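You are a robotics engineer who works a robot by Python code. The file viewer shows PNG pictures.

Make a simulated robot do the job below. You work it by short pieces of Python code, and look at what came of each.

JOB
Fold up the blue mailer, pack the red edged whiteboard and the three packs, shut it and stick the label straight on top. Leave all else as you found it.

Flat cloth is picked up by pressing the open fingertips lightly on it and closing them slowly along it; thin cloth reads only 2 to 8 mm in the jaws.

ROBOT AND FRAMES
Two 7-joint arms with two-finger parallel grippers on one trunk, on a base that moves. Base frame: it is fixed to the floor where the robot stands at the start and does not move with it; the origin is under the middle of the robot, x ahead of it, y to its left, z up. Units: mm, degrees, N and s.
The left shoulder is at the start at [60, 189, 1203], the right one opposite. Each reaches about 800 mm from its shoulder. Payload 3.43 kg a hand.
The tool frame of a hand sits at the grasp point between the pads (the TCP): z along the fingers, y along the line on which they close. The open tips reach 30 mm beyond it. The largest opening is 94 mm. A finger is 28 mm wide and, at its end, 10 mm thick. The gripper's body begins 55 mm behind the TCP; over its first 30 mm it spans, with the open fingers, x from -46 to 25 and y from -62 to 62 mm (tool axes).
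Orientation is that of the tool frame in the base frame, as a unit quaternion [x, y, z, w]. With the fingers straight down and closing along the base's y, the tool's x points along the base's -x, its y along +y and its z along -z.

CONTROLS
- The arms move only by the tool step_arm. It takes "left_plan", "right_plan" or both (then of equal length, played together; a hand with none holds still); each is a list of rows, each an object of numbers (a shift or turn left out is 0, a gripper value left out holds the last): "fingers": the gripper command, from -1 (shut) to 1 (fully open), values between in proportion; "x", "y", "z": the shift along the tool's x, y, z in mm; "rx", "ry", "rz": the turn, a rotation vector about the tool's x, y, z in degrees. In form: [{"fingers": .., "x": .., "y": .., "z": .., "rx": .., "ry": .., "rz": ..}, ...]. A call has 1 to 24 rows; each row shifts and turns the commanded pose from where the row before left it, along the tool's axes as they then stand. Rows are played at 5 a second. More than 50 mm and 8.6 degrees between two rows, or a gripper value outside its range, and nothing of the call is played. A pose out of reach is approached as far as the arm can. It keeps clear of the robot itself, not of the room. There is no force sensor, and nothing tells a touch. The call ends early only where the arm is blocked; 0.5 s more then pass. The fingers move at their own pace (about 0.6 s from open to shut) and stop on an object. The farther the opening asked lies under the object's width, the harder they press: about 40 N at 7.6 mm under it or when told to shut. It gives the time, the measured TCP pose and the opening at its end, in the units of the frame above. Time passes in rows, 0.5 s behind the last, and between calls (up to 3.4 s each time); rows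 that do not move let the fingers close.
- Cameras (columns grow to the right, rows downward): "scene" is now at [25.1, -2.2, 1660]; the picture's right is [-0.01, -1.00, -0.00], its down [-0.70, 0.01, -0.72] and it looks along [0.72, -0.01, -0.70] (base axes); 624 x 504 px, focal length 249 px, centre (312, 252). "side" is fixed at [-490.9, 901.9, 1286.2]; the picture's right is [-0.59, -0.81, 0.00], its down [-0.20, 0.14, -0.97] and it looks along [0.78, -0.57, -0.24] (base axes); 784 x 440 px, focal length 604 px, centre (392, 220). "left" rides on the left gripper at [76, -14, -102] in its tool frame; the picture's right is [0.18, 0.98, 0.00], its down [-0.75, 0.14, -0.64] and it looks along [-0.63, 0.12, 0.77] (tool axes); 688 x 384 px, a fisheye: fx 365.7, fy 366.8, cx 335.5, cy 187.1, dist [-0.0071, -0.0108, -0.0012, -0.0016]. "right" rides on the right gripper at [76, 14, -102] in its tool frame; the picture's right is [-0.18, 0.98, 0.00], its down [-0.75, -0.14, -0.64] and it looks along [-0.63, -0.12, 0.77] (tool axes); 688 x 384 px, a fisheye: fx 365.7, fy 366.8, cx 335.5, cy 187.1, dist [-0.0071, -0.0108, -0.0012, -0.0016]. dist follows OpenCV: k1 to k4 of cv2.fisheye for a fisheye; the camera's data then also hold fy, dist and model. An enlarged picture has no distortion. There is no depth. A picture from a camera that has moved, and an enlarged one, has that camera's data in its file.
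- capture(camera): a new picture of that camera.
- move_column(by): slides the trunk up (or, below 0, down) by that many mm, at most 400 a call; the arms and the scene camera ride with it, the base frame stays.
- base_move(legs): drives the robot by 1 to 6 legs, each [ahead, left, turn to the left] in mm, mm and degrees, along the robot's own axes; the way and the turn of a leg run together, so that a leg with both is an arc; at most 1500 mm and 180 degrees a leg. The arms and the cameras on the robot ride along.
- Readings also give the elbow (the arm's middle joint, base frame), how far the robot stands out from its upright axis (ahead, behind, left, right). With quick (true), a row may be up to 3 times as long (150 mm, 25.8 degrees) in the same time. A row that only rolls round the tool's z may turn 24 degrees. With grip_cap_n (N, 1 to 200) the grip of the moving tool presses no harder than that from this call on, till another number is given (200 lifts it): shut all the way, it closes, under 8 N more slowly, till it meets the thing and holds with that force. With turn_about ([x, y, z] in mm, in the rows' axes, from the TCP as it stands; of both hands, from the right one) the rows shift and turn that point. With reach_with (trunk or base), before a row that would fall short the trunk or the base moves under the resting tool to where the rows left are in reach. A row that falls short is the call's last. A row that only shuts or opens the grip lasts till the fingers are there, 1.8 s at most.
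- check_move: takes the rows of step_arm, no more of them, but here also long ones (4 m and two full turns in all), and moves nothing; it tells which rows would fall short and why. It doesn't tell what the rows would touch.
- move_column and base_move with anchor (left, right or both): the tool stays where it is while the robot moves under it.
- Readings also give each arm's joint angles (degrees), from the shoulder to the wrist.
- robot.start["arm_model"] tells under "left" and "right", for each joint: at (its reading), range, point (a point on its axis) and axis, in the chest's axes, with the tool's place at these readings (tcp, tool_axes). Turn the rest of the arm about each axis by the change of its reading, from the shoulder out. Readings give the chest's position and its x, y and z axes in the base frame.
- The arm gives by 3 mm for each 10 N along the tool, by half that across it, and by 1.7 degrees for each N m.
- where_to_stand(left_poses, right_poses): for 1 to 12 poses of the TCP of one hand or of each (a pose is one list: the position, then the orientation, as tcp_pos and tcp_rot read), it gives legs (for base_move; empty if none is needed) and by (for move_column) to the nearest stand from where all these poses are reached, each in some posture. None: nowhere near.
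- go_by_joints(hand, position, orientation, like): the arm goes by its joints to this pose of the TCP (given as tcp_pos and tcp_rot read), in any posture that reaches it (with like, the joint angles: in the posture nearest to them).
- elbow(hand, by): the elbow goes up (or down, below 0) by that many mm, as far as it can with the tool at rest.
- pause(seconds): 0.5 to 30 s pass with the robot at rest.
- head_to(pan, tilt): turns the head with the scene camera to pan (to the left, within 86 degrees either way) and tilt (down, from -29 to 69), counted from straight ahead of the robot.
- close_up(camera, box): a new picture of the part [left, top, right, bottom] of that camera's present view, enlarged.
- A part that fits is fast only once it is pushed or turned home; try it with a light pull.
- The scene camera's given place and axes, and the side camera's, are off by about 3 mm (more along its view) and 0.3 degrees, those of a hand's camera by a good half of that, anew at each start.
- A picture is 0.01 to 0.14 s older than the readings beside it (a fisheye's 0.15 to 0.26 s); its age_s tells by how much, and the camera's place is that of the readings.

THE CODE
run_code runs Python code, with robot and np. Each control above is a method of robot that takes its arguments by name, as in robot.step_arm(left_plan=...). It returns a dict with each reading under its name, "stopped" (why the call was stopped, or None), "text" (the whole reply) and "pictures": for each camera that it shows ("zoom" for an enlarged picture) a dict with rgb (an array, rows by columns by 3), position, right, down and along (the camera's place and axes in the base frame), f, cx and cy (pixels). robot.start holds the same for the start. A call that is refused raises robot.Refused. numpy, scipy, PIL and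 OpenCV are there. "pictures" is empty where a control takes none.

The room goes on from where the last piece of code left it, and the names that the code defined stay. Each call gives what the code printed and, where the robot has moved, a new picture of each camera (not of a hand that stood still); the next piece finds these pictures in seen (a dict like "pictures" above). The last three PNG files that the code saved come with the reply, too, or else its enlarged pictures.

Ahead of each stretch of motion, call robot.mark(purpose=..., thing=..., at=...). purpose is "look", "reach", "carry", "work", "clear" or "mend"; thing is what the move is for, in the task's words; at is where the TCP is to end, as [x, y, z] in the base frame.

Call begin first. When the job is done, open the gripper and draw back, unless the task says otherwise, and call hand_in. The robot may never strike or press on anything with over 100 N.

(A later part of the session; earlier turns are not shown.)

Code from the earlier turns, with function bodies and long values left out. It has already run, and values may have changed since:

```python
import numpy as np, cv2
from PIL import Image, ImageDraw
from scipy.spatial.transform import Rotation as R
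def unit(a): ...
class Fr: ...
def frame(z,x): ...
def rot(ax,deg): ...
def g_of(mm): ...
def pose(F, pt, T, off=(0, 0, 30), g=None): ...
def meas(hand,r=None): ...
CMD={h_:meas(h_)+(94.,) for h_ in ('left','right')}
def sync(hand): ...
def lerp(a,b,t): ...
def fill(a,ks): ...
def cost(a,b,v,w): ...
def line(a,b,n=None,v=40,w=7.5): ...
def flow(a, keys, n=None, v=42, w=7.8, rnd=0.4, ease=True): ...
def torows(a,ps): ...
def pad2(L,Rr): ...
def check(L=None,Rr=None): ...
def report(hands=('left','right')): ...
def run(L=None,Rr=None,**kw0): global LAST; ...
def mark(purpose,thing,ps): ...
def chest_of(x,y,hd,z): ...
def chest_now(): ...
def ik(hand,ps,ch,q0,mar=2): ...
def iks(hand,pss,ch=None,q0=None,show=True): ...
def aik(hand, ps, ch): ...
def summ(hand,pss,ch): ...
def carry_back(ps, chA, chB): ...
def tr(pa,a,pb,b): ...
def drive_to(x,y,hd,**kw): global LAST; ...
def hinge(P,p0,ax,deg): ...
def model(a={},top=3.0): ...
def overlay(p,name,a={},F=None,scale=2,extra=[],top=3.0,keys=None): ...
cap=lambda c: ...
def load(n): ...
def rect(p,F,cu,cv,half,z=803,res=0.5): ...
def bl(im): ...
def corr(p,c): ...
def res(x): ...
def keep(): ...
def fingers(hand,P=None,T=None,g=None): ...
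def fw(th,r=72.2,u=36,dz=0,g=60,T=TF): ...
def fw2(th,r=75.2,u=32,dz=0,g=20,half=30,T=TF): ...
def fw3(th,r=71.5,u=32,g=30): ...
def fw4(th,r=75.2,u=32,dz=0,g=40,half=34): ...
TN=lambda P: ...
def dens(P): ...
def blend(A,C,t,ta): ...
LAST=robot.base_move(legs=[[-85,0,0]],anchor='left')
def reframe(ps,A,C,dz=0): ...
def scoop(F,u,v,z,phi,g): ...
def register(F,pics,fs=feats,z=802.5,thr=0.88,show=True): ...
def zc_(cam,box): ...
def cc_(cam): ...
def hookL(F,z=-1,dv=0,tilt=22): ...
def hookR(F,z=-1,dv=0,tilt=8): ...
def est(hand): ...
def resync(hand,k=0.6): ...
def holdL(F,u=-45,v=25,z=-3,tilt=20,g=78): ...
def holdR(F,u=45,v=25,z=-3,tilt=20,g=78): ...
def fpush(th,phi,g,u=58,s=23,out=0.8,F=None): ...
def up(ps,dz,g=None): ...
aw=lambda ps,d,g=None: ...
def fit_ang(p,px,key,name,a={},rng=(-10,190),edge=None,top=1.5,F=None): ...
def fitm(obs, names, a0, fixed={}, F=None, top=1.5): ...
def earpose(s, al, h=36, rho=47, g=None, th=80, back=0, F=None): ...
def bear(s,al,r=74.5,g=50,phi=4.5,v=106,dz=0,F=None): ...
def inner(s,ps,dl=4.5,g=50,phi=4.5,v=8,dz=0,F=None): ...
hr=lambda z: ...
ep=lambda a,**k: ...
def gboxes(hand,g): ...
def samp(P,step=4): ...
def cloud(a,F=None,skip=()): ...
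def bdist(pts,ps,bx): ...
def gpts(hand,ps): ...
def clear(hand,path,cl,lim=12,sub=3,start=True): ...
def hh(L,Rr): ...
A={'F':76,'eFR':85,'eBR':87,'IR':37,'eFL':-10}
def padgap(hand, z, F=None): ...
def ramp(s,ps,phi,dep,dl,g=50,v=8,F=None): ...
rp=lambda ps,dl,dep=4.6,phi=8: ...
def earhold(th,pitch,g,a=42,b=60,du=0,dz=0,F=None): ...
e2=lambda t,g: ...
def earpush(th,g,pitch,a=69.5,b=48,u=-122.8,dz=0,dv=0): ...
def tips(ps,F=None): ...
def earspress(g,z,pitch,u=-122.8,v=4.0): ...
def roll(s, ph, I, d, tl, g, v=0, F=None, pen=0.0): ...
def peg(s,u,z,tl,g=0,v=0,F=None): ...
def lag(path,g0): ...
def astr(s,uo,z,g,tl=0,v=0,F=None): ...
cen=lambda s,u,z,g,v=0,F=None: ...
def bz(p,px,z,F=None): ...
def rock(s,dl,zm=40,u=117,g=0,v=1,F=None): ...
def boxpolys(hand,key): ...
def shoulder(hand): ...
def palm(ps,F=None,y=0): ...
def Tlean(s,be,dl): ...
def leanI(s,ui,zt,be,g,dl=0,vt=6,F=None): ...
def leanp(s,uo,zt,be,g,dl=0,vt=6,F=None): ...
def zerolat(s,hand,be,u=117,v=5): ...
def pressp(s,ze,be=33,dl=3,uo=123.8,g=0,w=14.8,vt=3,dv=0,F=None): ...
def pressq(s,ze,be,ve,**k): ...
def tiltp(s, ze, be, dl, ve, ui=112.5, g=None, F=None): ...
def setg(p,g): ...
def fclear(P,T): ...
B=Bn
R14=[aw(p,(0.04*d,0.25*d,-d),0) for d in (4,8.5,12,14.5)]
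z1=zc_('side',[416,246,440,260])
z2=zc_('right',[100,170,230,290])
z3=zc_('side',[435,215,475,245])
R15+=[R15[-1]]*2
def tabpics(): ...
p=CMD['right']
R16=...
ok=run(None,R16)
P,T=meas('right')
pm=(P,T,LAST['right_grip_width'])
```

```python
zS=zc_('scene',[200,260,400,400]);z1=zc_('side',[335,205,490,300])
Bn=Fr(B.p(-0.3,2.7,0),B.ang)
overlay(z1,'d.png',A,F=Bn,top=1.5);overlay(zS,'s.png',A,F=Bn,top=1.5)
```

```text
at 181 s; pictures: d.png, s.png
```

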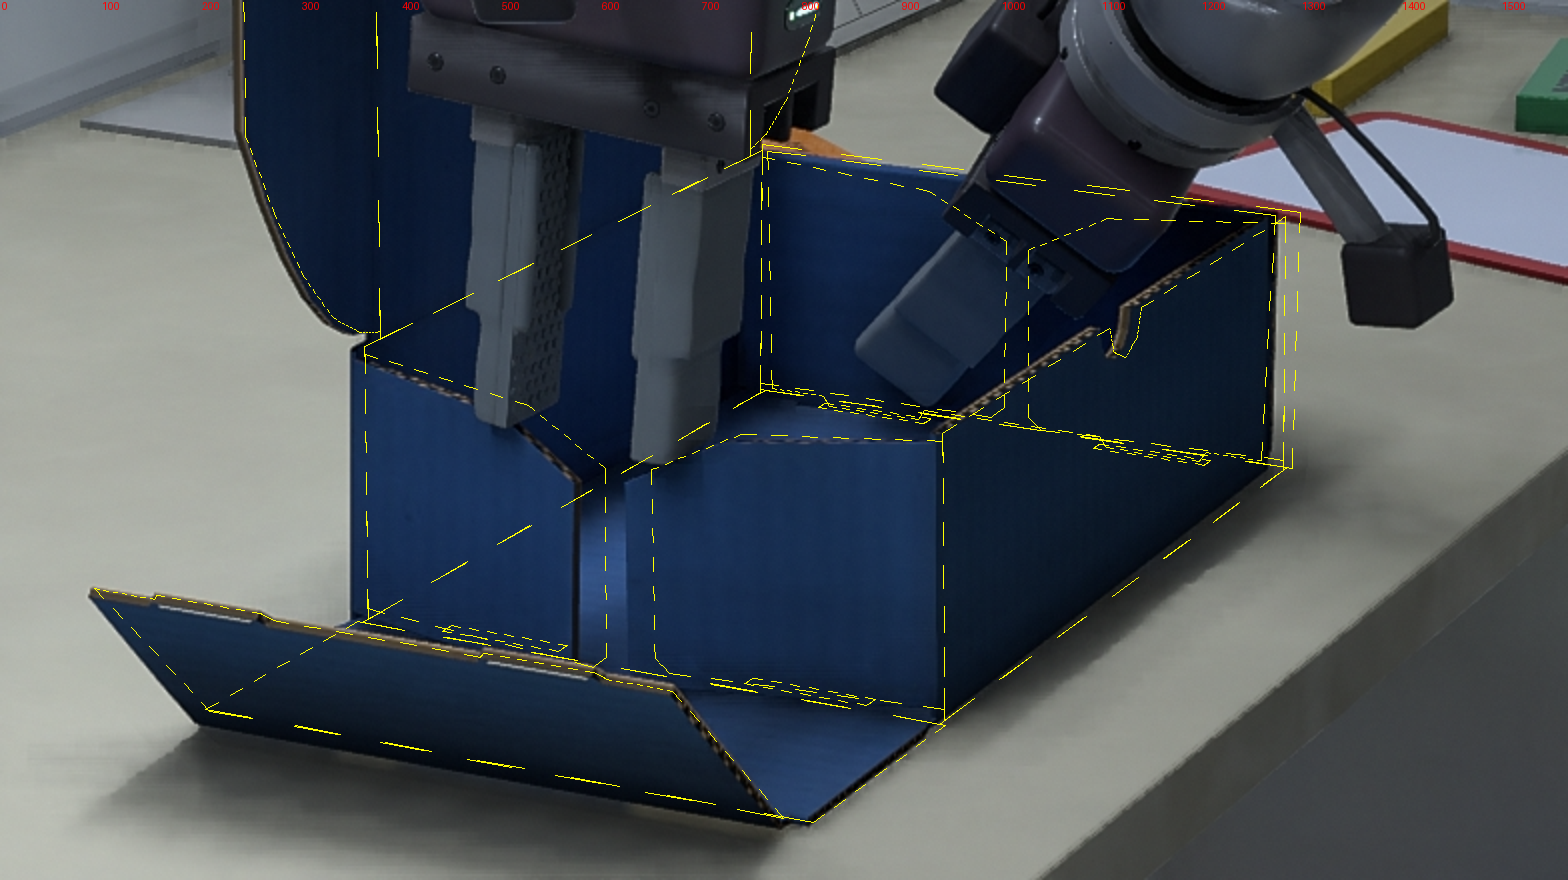

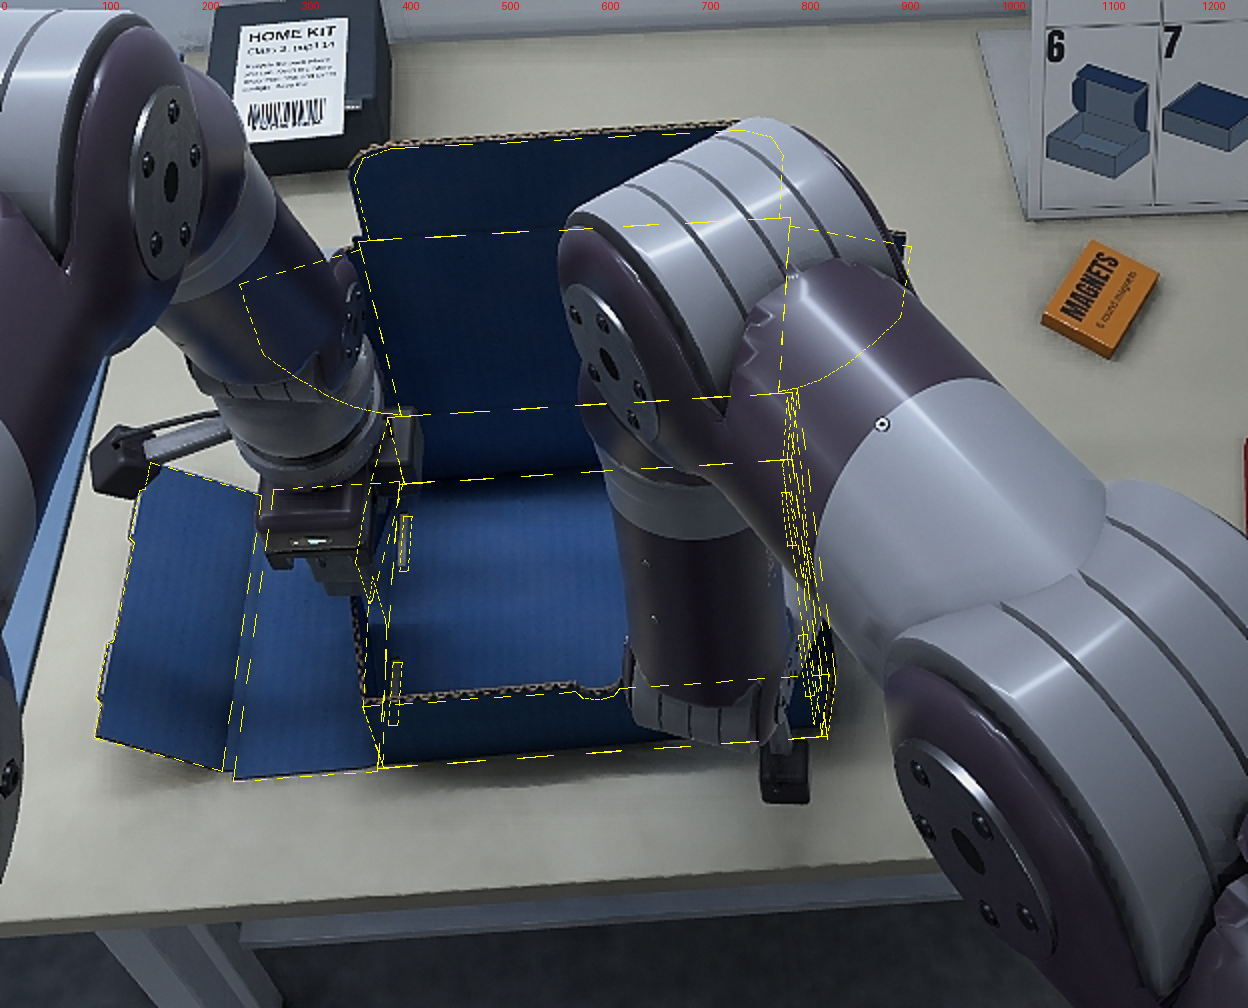

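```python
B=Fr(Bn.p(-0.9,0.8,0),Bn.ang+0.15)
CMD['right']=setg(CMD['right'],35);CMD['left']=setg(CMD['left'],35)
print(tips(CMD['right']),tips(CMD['left']))
Rh=[leanI(1,ui,zt,be,g,dl,vt) for ui,zt,be,g,dl,vt in [(102.5,26,40.5,50,23,31),(102,34,36,48,17,27),(103.5,41,30,40,10.5,22),(105.5,47,25,30,4,17),(108.3,51,21,18,0,14),(108.3,51.5,20,18,0,14)]]
Rh[-1]=setg(Rh[-1],0)
V0=26
def low(s,ui,zi,be,dl,g,vt=V0,F=None): return pose(F or B,(s*ui,vt,zi),Tlean(s,be,dl),off=(13,s*g/2,30),g=g)
def rollL(ph,I,d,tl,g,be=3):
    p=roll(-1,ph,I,d,tl,g,v=V0);c=p[0]+p[1]@np.array([0,0,30.]);T=B.M@Tlean(-1,be,-tl);return (c-T@np.array([0,0,30.]),T,g)
def pegL(u,z,tl,v=V0,be=3): return pose(B,(-u,v,z),Tlean(-1,be,-tl),off=(0,-10,30),g=0)
pl=CMD['left'];k1=aw(pl,(-8,-3,32),20);k3=pegL(290,74,38,v=20);k4=pegL(246,20,40)
k2=lerp(k1,k3,0.5);k2=(k2[0]+np.array([0,0,14.]),k2[1],0)
L1=flow(pl,[k1,k2,k3,k4],v=44,w=8.3)
st=[(0,44,36,40,0),(6,48,36,40,0),(14,51,36,39,0),(24,55,36,37,7),(35,58,36,34,15),(47,63,36,31,23),(59,68,36,28,30),(70,74,36,24,36),(79,80,37,20,41),(86,87,38,16,45),(90,97,40,12,45)]
L2=[rollL(*x) for x in st]
zl=lambda be:zerolat(-1,'left',be,v=V0)
L3=[low(-1,*x,vt=V0-13) for x in [(82.5,70,4,-6.5,44),(82,58.5,6,zl(6),43),(85,45,13,zl(13),40),(92,34,20.5,zl(20.5),34),(99,28,28,zl(28),28),(104,25,34,3,31),(107.5,24,39,10,35),(110,23.5,42,17.5,38),(111.3,23.5,43,25,38)]]
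for p in L2[-2:]+L3: print(tips(p),palm(p))
print(len(L1));print(check(L1+L2[:8],None)[:200])
ch=chest_now();summ('left',L1[::3]+L2[::3]+L3,ch)
clear('left',L1,cloud(dict(A,eBL=80,eFL=80,B=86,F=86),skip=('base',)),lim=14)
clear('left',L2+L3,cloud(dict(A,B=86,F=88),skip=('base','SL','IL','eBL','eFL')),lim=20,start=False)
hh(L2+L3,[Rh[-1]]*len(L2+L3))
```

```text
[array([107.3,  29.7,  22.5]), array([139.2,  30.2,  36.8])] [array([-129.2,   25.5,   70.1]), array([-129.6,   -9.4,   67.3])]
[array([-137.3,   26. ,   74.8]), array([-94.1,  26. ,  87.2])] [-139.    -1.5  162.4]
[array([-129.7,   26. ,   70.3]), array([-85.7,  26. ,  79.6])] [-125.3   -1.5  157.8]
[array([-126.3,   26. ,   65.9]), array([-82.6,  26. ,  70.9])] [-114.    -3.   152.1]
[array([-125. ,   25.9,   59.4]), array([-82. ,  25.9,  59.9])] [-104.5   -5.9  142.7]
[array([-125.1,   25.7,   46.9]), array([-85.1,  25.7,  47.9])] [-107.1  -16.1  126. ]
[array([-126.2,   25.2,   37.2]), array([-92.2,  25.2,  38.5])] [-112.1  -26.5  110.3]
[array([-127.3,   24.5,   32.5]), array([-99.4,  24.5,  34.1])] [-117.1  -36.2   98.3]
[array([-134.6,   23.8,   33.9]), array([-103.6,   23.8,   32.3])] [-116.   -43.4   91.4]
[array([-140.5,   23.1,   38.1]), array([-106.1,   23.1,   32.1])] [-114.2  -48.9   86.7]
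[array([-143.6,   22.7,   43.2]), array([-107.4,   22.7,   31.8])] [-110.9  -52.    83.8]
[array([-142. ,   22.5,   47.6]), array([-107.6,   22.5,   31.5])] [-104.8  -53.    82.4]
15
CHECK: left hand would fall short: row 13 (row 13: joint 6 at its end (1 is at the shoulder); short by 6.0 mm and 3.0 degrees; another posture of the arm reaches the last pose; with reach_with the robot looks for a place from which the rows are in reach)
left hand would fall short: row 13 (row 13: joint 6 at its end (1 is at the shoulder); short by 6.0 mm and 3.0 degrees; another posture of the arm reaches the last pose; with reach_with the robot look
  left (15, array([ -0.,   5.,  92.,  46.,  -1.,  33., -85.]), array([ -0.,  61., -20., 126.,  -6.,   7., -81.]))
  left (14, array([ 11.,  10.,  92.,  34.,  10.,  47., -84.]), array([ 11.,  50.,   4., 108.,  21.,  22., -96.]))
  left (11, array([ 22.,  23.,  78.,  38.,  20.,  54., -78.]), array([ 22.,  56.,   1., 100.,  28.,  35., -90.]))
  left (4, array([ 31.,  46.,  40.,  63.,  30.,  53., -75.]), array([ 31.,  60.,   9.,  85.,  33.,  48., -79.]))
  left NONE
  left (1, array([ 34.,  74.,   9.,  75.,  47.,  53., -69.]), array([ 34.,  74.,   9.,  75.,  47.,  53., -69.]))
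  left (5, array([ 30.,  48.,  45.,  59.,  44.,  53., -61.]), array([ 30.,  67.,   4.,  89.,  49.,  48., -68.]))
  left (13, array([ 20.,  21.,  88.,  29.,  36.,  53., -40.]), array([ 20.,  53.,  10.,  98.,  53.,  36., -64.]))
  left (14, array([  7.,  14.,  93.,  31.,  24.,  42., -21.]), array([  7.,  51.,  11., 103.,  51.,  21., -51.]))
  left (14, array([-1., 15., 92., 34., 11., 36., -4.]), array([ -1.,  56.,   2., 108.,  33.,  11., -28.]))
  left (15, array([-4., 15., 91., 35., -0., 32.,  9.]), array([ -4.,  70., -23., 122.,  -2.,   6.,  10.]))
  left (13, array([-4., 14., 90., 46., -1., 17., 10.]), array([ -4.,  54.,  11., 109.,   3.,  -7.,   5.]))
  left (14, array([-4., 12., 93., 51., -8.,  3., 16.]), array([ -4.,  58.,   8., 116.,   1., -23.,   7.]))
  left (14, array([ -3.,  13.,  92.,  59.,   2., -12.,   6.]), array([ -3.,  64.,   3., 123.,   1., -38.,   7.]))
  left (14, array([ -7.,  14.,  93.,  61.,  23., -23., -14.]), array([ -7.,  62.,  12., 121.,  12., -48.,  -0.]))
  left (14, array([-12.,  17.,  92.,  63.,  33., -33., -22.]), array([-12.,  66.,   8., 123.,  21., -56.,  -6.]))
  left (14, array([-16.,  21.,  91.,  63.,  43., -40., -31.]), array([-16.,  72.,   1., 126.,  30., -61., -11.]))
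  left (13, array([-21.,  24.,  90.,  60.,  54., -45., -41.]), array([-21.,  68.,  13., 118.,  40., -61., -19.]))
left near: {('tip-', 'eFL'): (4.9, 0), ('tip+', 'eBL'): (3.3, 0), ('tip-', 'IL'): (9.4, 13), ('fin-', 'IL'): (5.6, 14)}
left near: {('cam', 'F'): (15.3, 16), ('body', 'F'): (7.9, 18), ('wrist', 'F'): (14.4, 18)}
hand-hand min 74 at 19
at 181 s; pictures: scene, side
```

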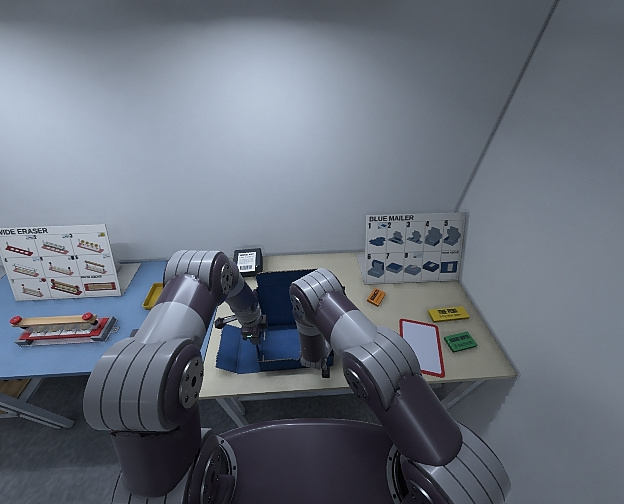

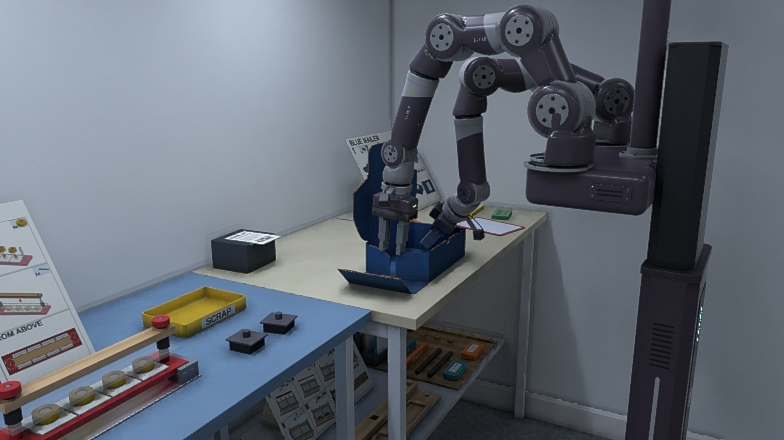

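```python
V0=29
k3=pegL(288,74,34,v=20,be=13);k4=pegL(243,22,36,v=V0,be=13)
k2=lerp(k1,k3,0.5);k2=(k2[0]+np.array([0,0,14.]),k2[1],0)
L1=flow(pl,[k1,k2,k3,k4],v=44,w=8.3)
st=[(0,44,36,36,0,13),(6,48,36,36,0,13),(14,51,36,36,0,12),(24,55,36,35,7,11),(35,58,36,33,15,10),(47,63,36,31,23,8),(59,68,36,28,30,7),(70,74,36,24,36,6),(79,80,37,20,41,5),(86,87,38,16,45,4),(90,97,40,12,45,3)]
L2=[rollL(*x) for x in st]
L3=[low(-1,*x,vt=V0-13) for x in [(82.5,70,4,-6.5,44),(82,58.5,6,zl(6),43),(85,45,13,zl(13),40),(92,34,20.5,zl(20.5),34),(99,28,28,zl(28),28),(104,25,34,3,31),(107.5,24,39,10,35),(110,23.5,42,17.5,38),(111.3,23.5,43,25,38)]]
print(len(L1),tips(k4),tips(L2[0]));print(check(L1+L2[:8],None)[:200])
summ('left',L1[-4:]+L2[::2],ch)
clear('left',L1,cloud(dict(A,eBL=80,eFL=80,B=86,F=86),skip=('base',)),lim=14)
print(check(None,Rh)[:60])
```

```text
16 [array([-251.1,   29. ,   16.1]), array([-251.1,   29. ,   16.1])] [array([-237.6,   29. ,   22. ]), array([-237.6,   29. ,   22. ])]
CHECK: every row is in reach
every row is in reach
  left (8, array([ 39.,  37.,  64.,  45.,  42.,  53., -71.]), array([ 39.,  62.,   7.,  91.,  51.,  43., -85.]))
  left (7, array([ 41.,  42.,  60.,  46.,  46.,  53., -69.]), array([ 41.,  62.,  13.,  85.,  54.,  45., -81.]))
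  left (9, array([ 38.,  46.,  67.,  35.,  48.,  53., -67.]), array([ 38.,  69.,   9.,  86.,  60.,  43., -84.]))
  left (10, array([ 37.,  48.,  70.,  30.,  49.,  53., -67.]), array([ 37.,  75.,   1.,  90.,  63.,  43., -87.]))
  left (11, array([ 35.,  44.,  77.,  24.,  49.,  54., -64.]), array([ 35.,  67.,  14.,  85.,  64.,  42., -86.]))
  left (11, array([ 33.,  37.,  78.,  31.,  49.,  53., -62.]), array([ 33.,  65.,   9.,  92.,  64.,  42., -85.]))
  left (14, array([ 28.,  25.,  90.,  25.,  44.,  54., -53.]), array([ 28.,  62.,   1., 103.,  65.,  38., -82.]))
  left (14, array([ 20.,  17.,  94.,  27.,  39.,  50., -42.]), array([ 20.,  50.,  15.,  99.,  62.,  33., -72.]))
  left (13, array([ 11.,  14.,  91.,  35.,  32.,  42., -30.]), array([ 11.,  48.,  15., 101.,  58.,  24., -61.]))
  left (14, array([  3.,  15.,  92.,  30.,  19.,  40., -13.]), array([  3.,  53.,   8., 103.,  44.,  18., -41.]))
left near: {('tip-', 'eFL'): (4.5, 0), ('tip+', 'eBL'): (2.8, 0), ('tip-', 'IL'): (5.2, 15), ('fin-', 'IL'): (-0.3, 15)}
CHECK: every row is in reach
every row is in reach
at 181 s; pictures: scene, side
```

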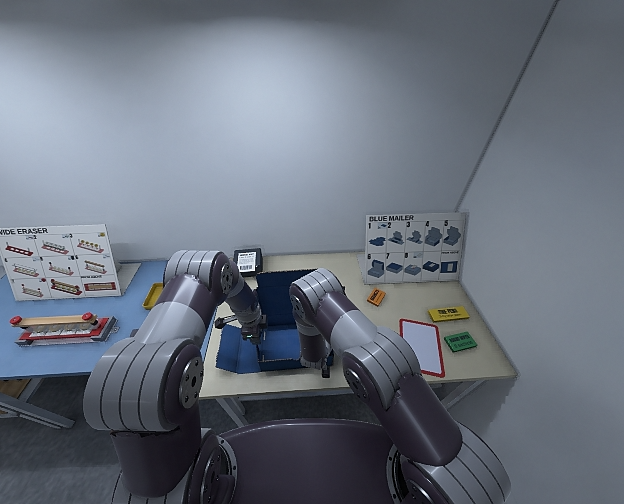

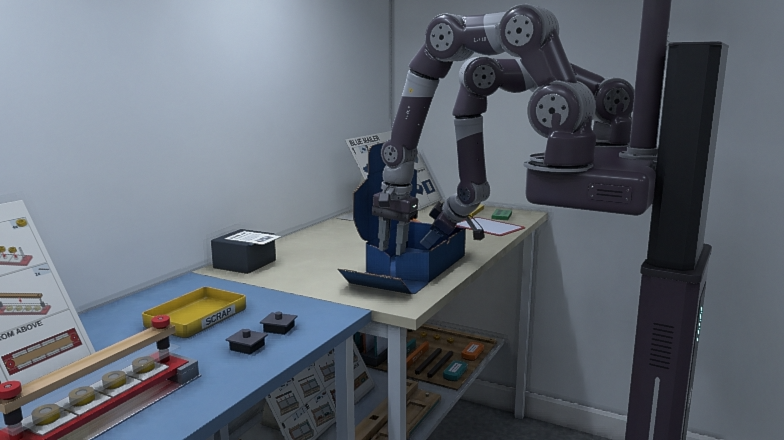

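```python
k4=pegL(249,22,36,v=V0,be=13);k3=pegL(292,74,34,v=20,be=13)
k2=lerp(k1,k3,0.5);k2=(k2[0]+np.array([0,0,14.]),k2[1],0)
L1=flow(pl,[k1,k2,k3,k4],v=44,w=8.3)
mark('reach','blue mailer: hold it by the locked right wall',Rh[-1])
ok=run(None,Rh,grip_cap_n=25)
z1=zc_('side',[405,215,480,270]); Image.fromarray(z1['rgb']).resize((1176,660),Image.BICUBIC).save('d.png')
```

```text
Traceback (most recent call last):
  File "code109", line 5, in <module>
    ok=run(None,Rh,grip_cap_n=25)
  File "code10", line 89, in run
    LAST=robot.step_arm(**kw)
Refused: row 3 steps farther than a row can; nothing moved
at 181 s; pictures: scene, side
```

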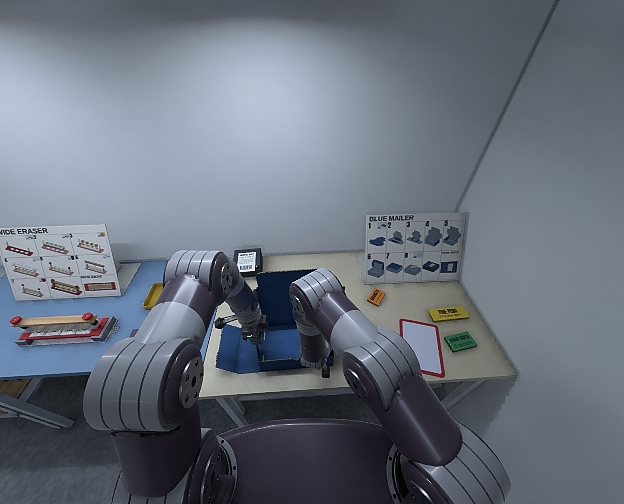

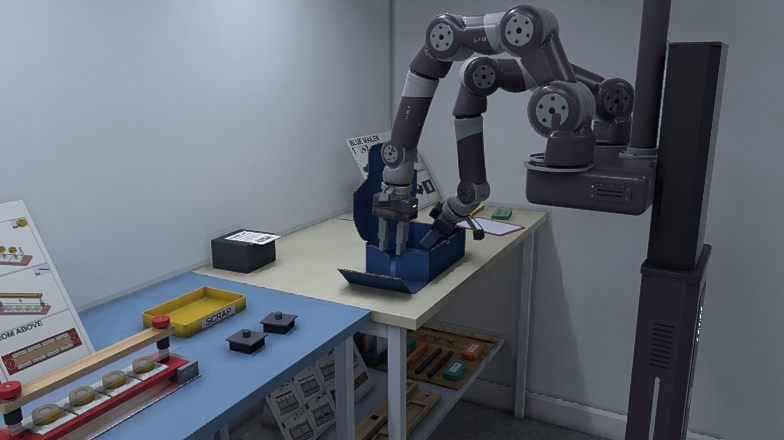

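```python
def steps(a,path):
    out=[]
    for p in path:
        out.append((round(float(np.linalg.norm(p[0]-a[0]))),round(float(np.degrees(R.from_matrix(a[1].T@p[1]).magnitude())),1)));a=p
    return out
Rh=[leanI(1,ui,zt,be,g,dl,vt) for ui,zt,be,g,dl,vt in [(102.5,26,39.5,50,22,31),(102,34,35,48,15.5,27),(103.5,41,30,40,9,22),(105.5,47,25,30,3,17),(108.3,51,20.5,18,0,14),(108.3,51,20.5,18,0,14)]]
Rh[-1]=setg(Rh[-1],0);print(steps(CMD['right'],Rh),steps(k4,L2+L3))
mark('reach','blue mailer: hold it by the locked right wall',Rh[-1])
ok=run(None,Rh,grip_cap_n=25)
z1=zc_('side',[405,215,480,270]); Image.fromarray(z1['rgb']).resize((1176,660),Image.BICUBIC).save('d.png')
```

```text
[(7, 2.6), (8, 7.9), (6, 8.2), (6, 7.8), (5, 5.4), (0, 0.0)] [(20, 0.0), (14, 0.0), (17, 1.0), (19, 1.4), (20, 2.2), (22, 2.8), (22, 3.2), (21, 4.1), (18, 4.1), (14, 4.1), (11, 4.1), (9, 5.6), (10, 6.2), (14, 7.0), (12, 7.6), (9, 7.6), (5, 8.7), (3, 8.6), (2, 8.1), (3, 7.6)]
left tip(box) [-129.04    8.06   68.6 ] err [ 0.36  0.05 -0.1 ] rot err [0. 0. 0.] grip 34.1 q [-1.3, 26.9, 53.3, 79.7, -2.7, 15.3, -83.0]
right tip(box) [117.72  12.85  47.73] err [ 0.2  -1.49 -3.4 ] rot err [ 0.7  -0.35 -0.27] grip 13.3 q [-21.2, 55.5, 9.8, 111.5, 21.8, -18.2, -4.4]
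t 183.1 chest [266.7, -233.5, 1210.8]
at 183 s; pictures: scene, right, side, d.png
```

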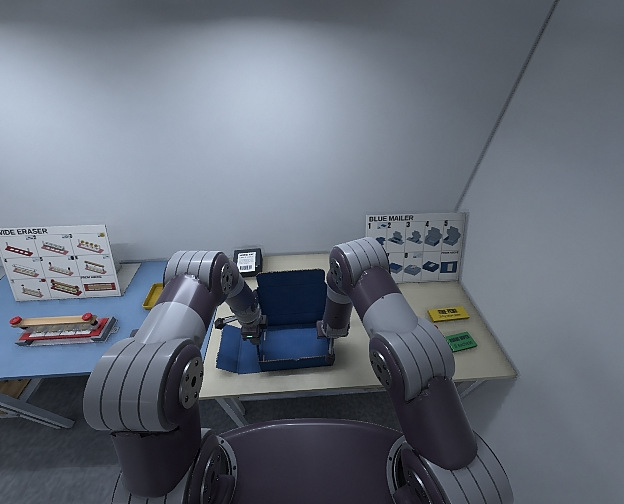

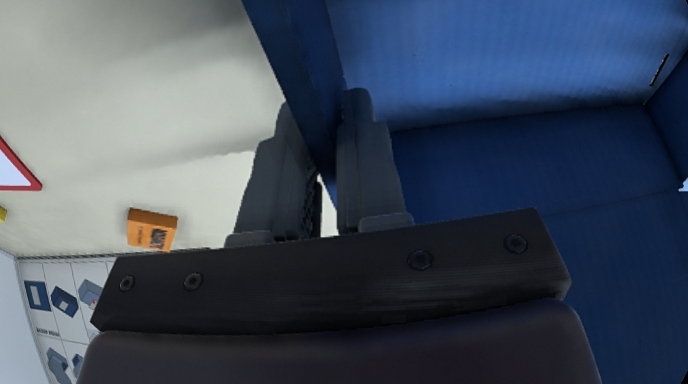

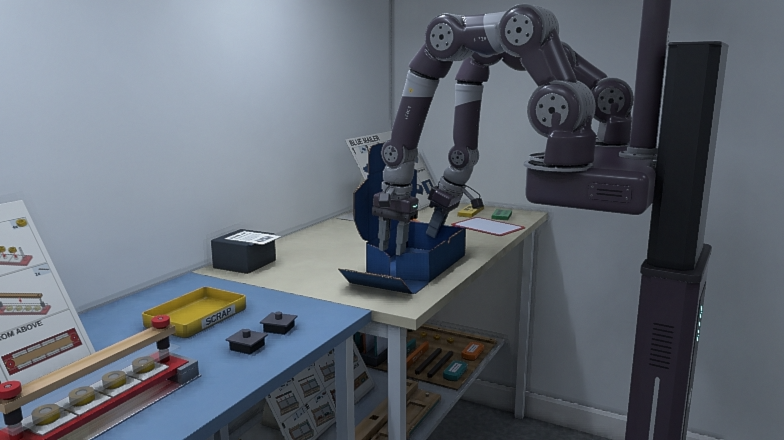

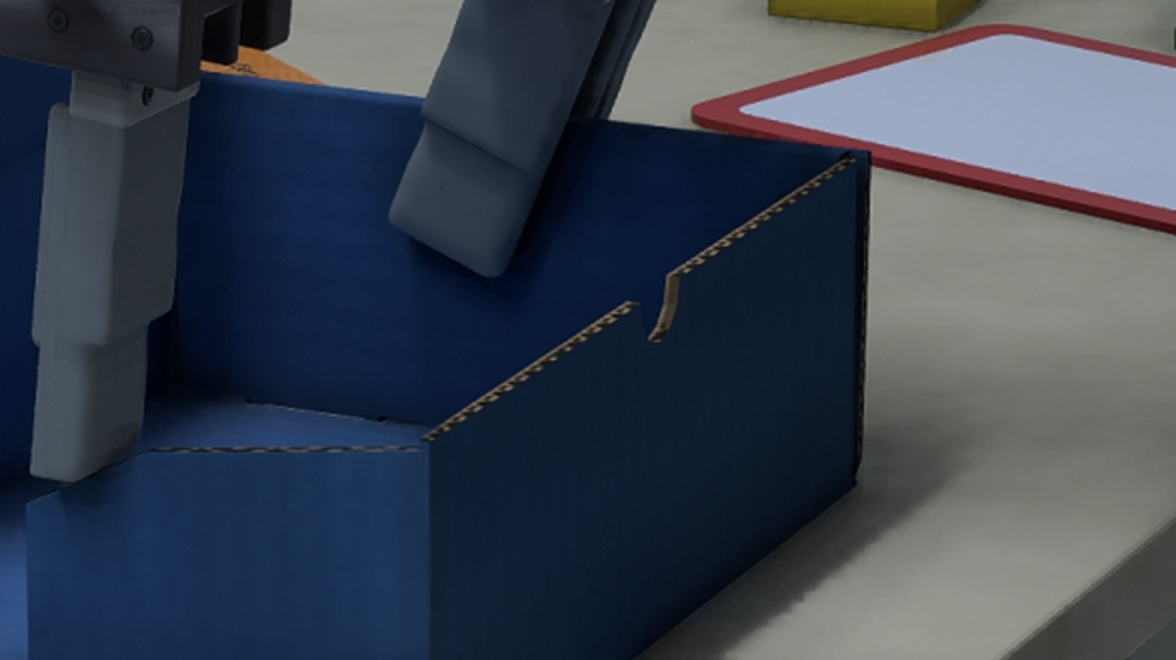

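```python
mark('reach','blue mailer: left side wall',k4)
run(L1,None)
A.update(eBL=80,eFL=84,B=86,F=88)
zS=zc_('scene',[200,260,400,400]); zD=zc_('side',[335,205,490,300]); cL=cc_('left')
overlay(zS,'s.png',A,top=1.5); overlay(zD,'d.png',A,top=1.5); overlay(cL,'l.png',A,top=1.5)
```

```text
left tip(box) [-257.08   28.28   16.24] err [ 0.01 -0.66  0.13] rot err [-0.08  0.02 -0.07] grip 0.0 q [37.6, 55.2, 44.4, 58.2, 55.1, 46.9, -76.9]
right tip(box) [116.54  13.24  46.31] err [-0.92 -1.06 -4.8 ] rot err [ 0.6  -0.19 -0.38] grip 13.2 q [-21.2, 55.4, 10.0, 111.5, 21.2, -18.3, -3.9]
t 187.3 chest [265.7, -232.4, 1210.9]
at 187 s; pictures: scene, left, side, s.png, d.png, l.png
```

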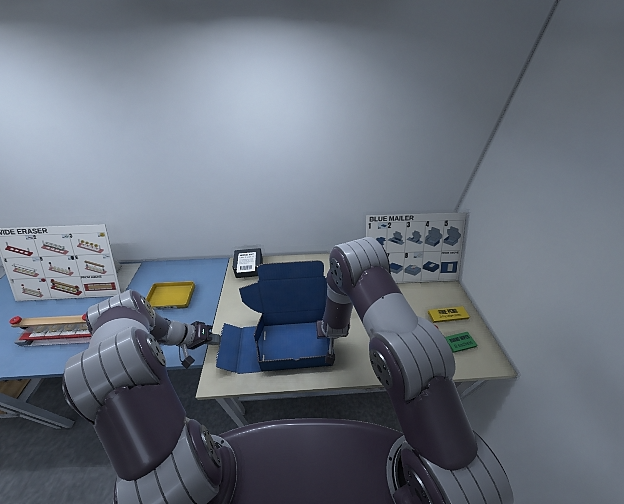

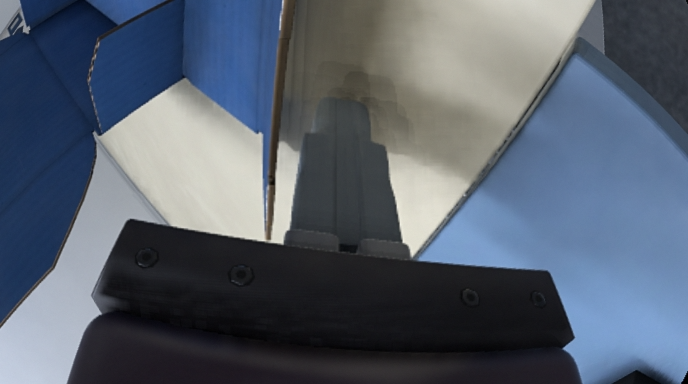

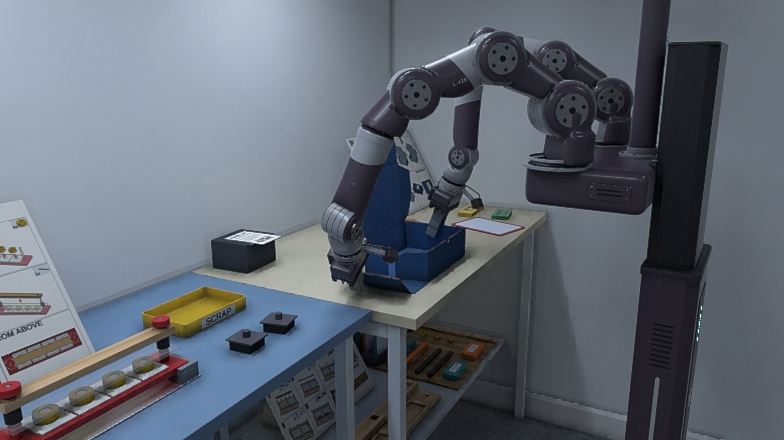

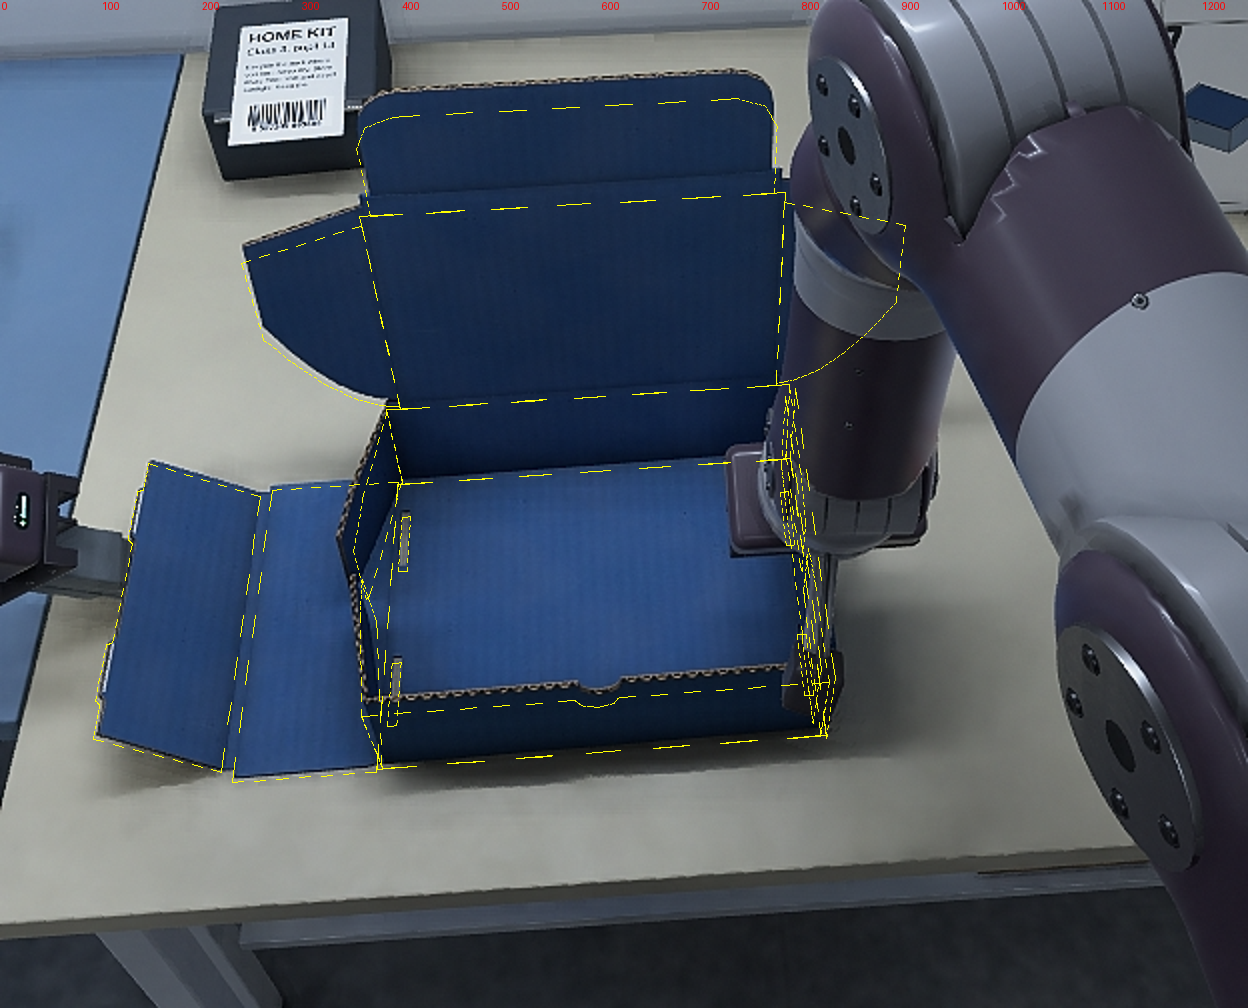

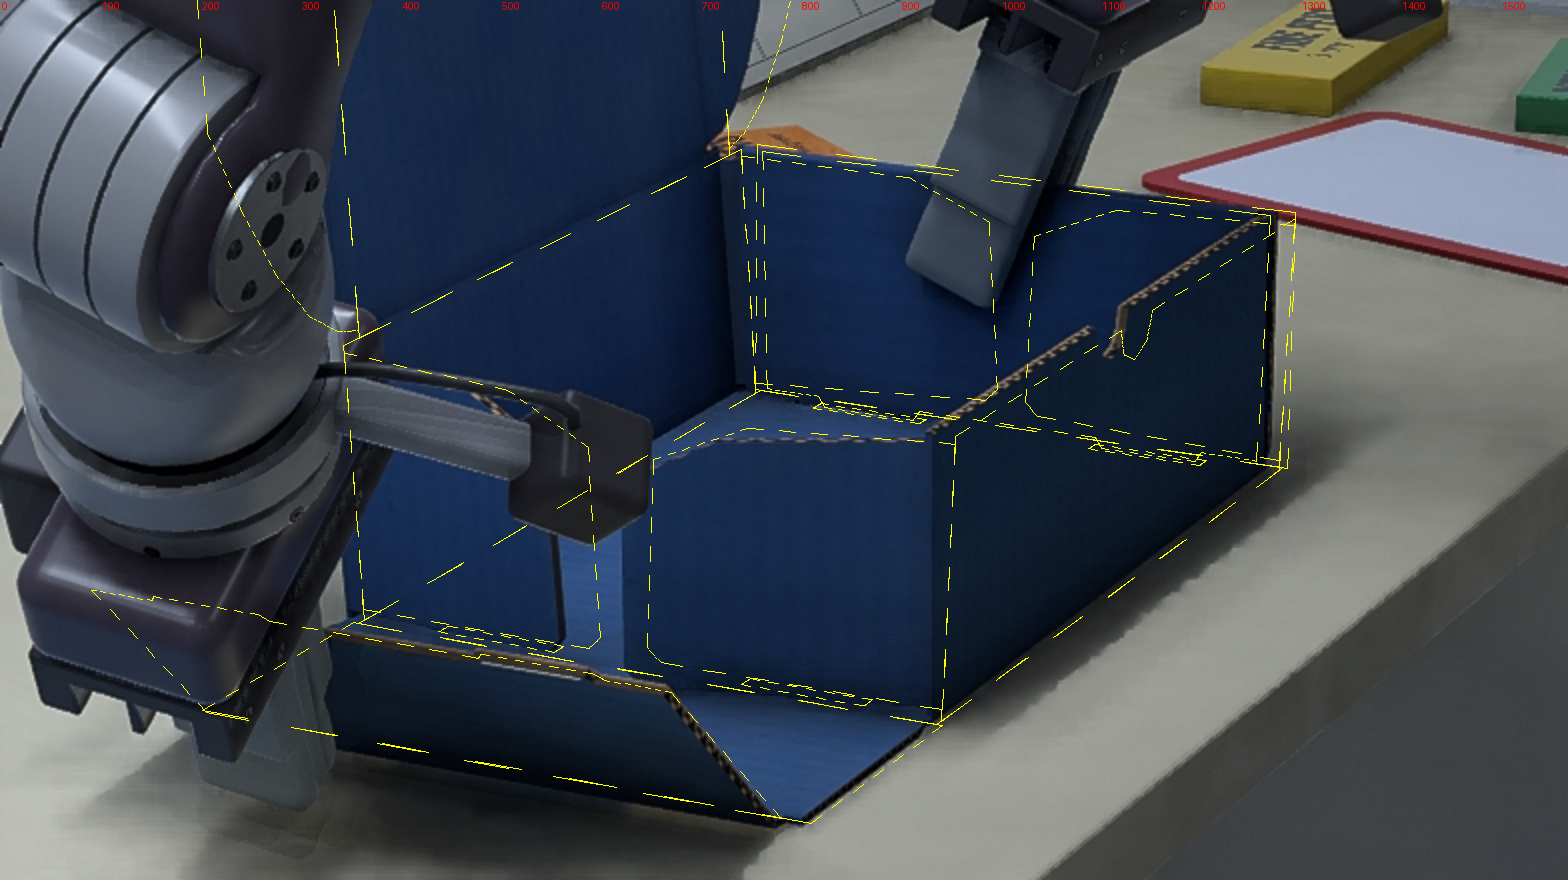

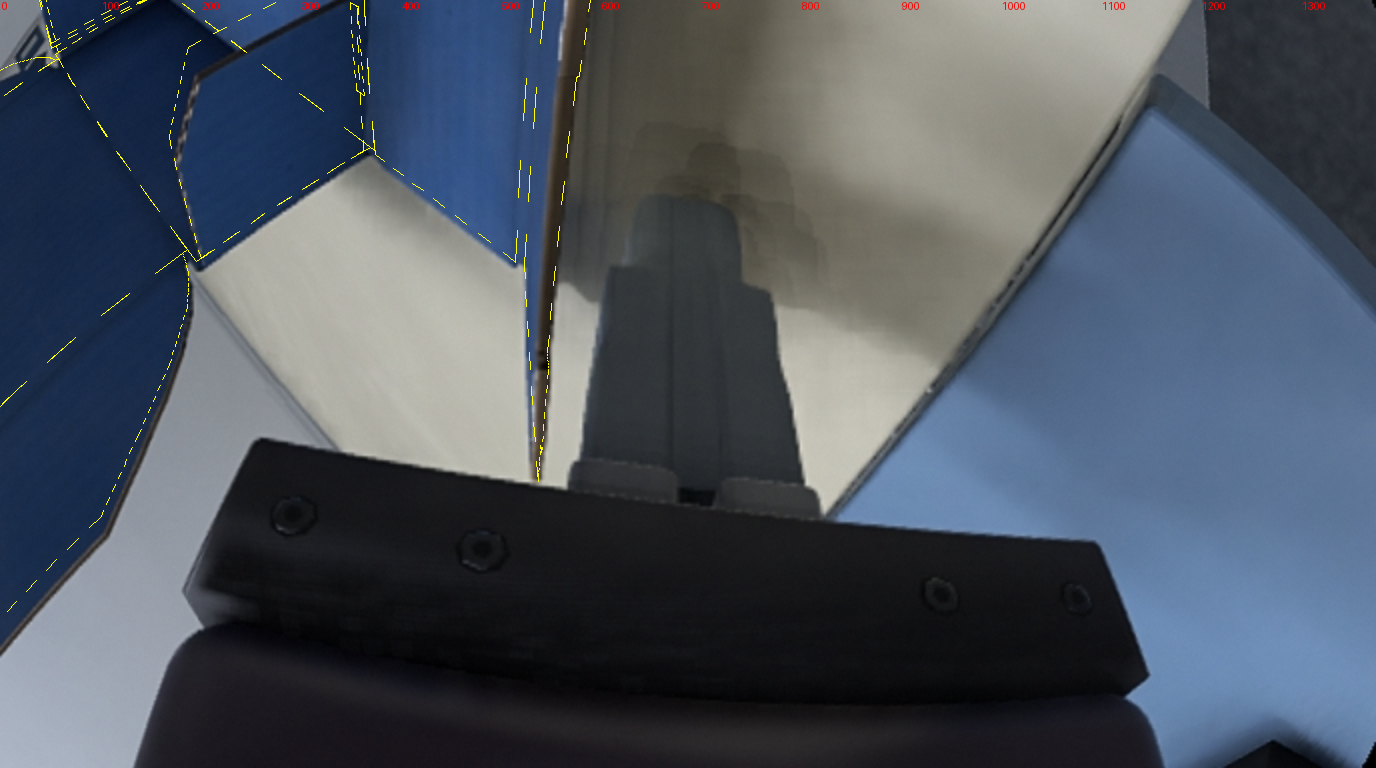

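```python
B=Fr(B.p(0,1.8,0),B.ang)
L2=lag([rollL(*x) for x in st],0)
mark('work','blue mailer: fold the left side wall up and over the ears',L2[-1])
run(L2,None,grip_cap_n=200)
A.update(SL=90,IL=97,eFL=90,eBL=90,B=82.5,F=90)
zS=zc_('scene',[230,255,390,385]); zD=zc_('side',[345,205,480,300]); cL=cc_('left')
overlay(zS,'s.png',A,top=1.5); overlay(zD,'d.png',A,top=1.5,keys=['SL','IL','F','B']); overlay(cL,'l.png',A,top=1.5,keys=['SL','IL'])
```

```text
left tip(box) [-105.74   28.17   74.71] err [ 1.83 -0.75 -0.27] rot err [-0.13 -0.21 -0.13] grip 44.7 q [3.1, 37.0, 37.9, 84.1, 34.8, 21.4, -31.8]
right tip(box) [117.05  11.2   46.31] err [-0.47 -1.28 -4.8 ] rot err [ 0.58 -0.3  -0.4 ] grip 13.2 q [-21.3, 55.4, 9.9, 111.5, 21.6, -18.3, -4.1]
t 190.1 chest [267.5, -232.9, 1211.0]
at 190 s; pictures: scene, left, side, s.png, d.png, l.png
```

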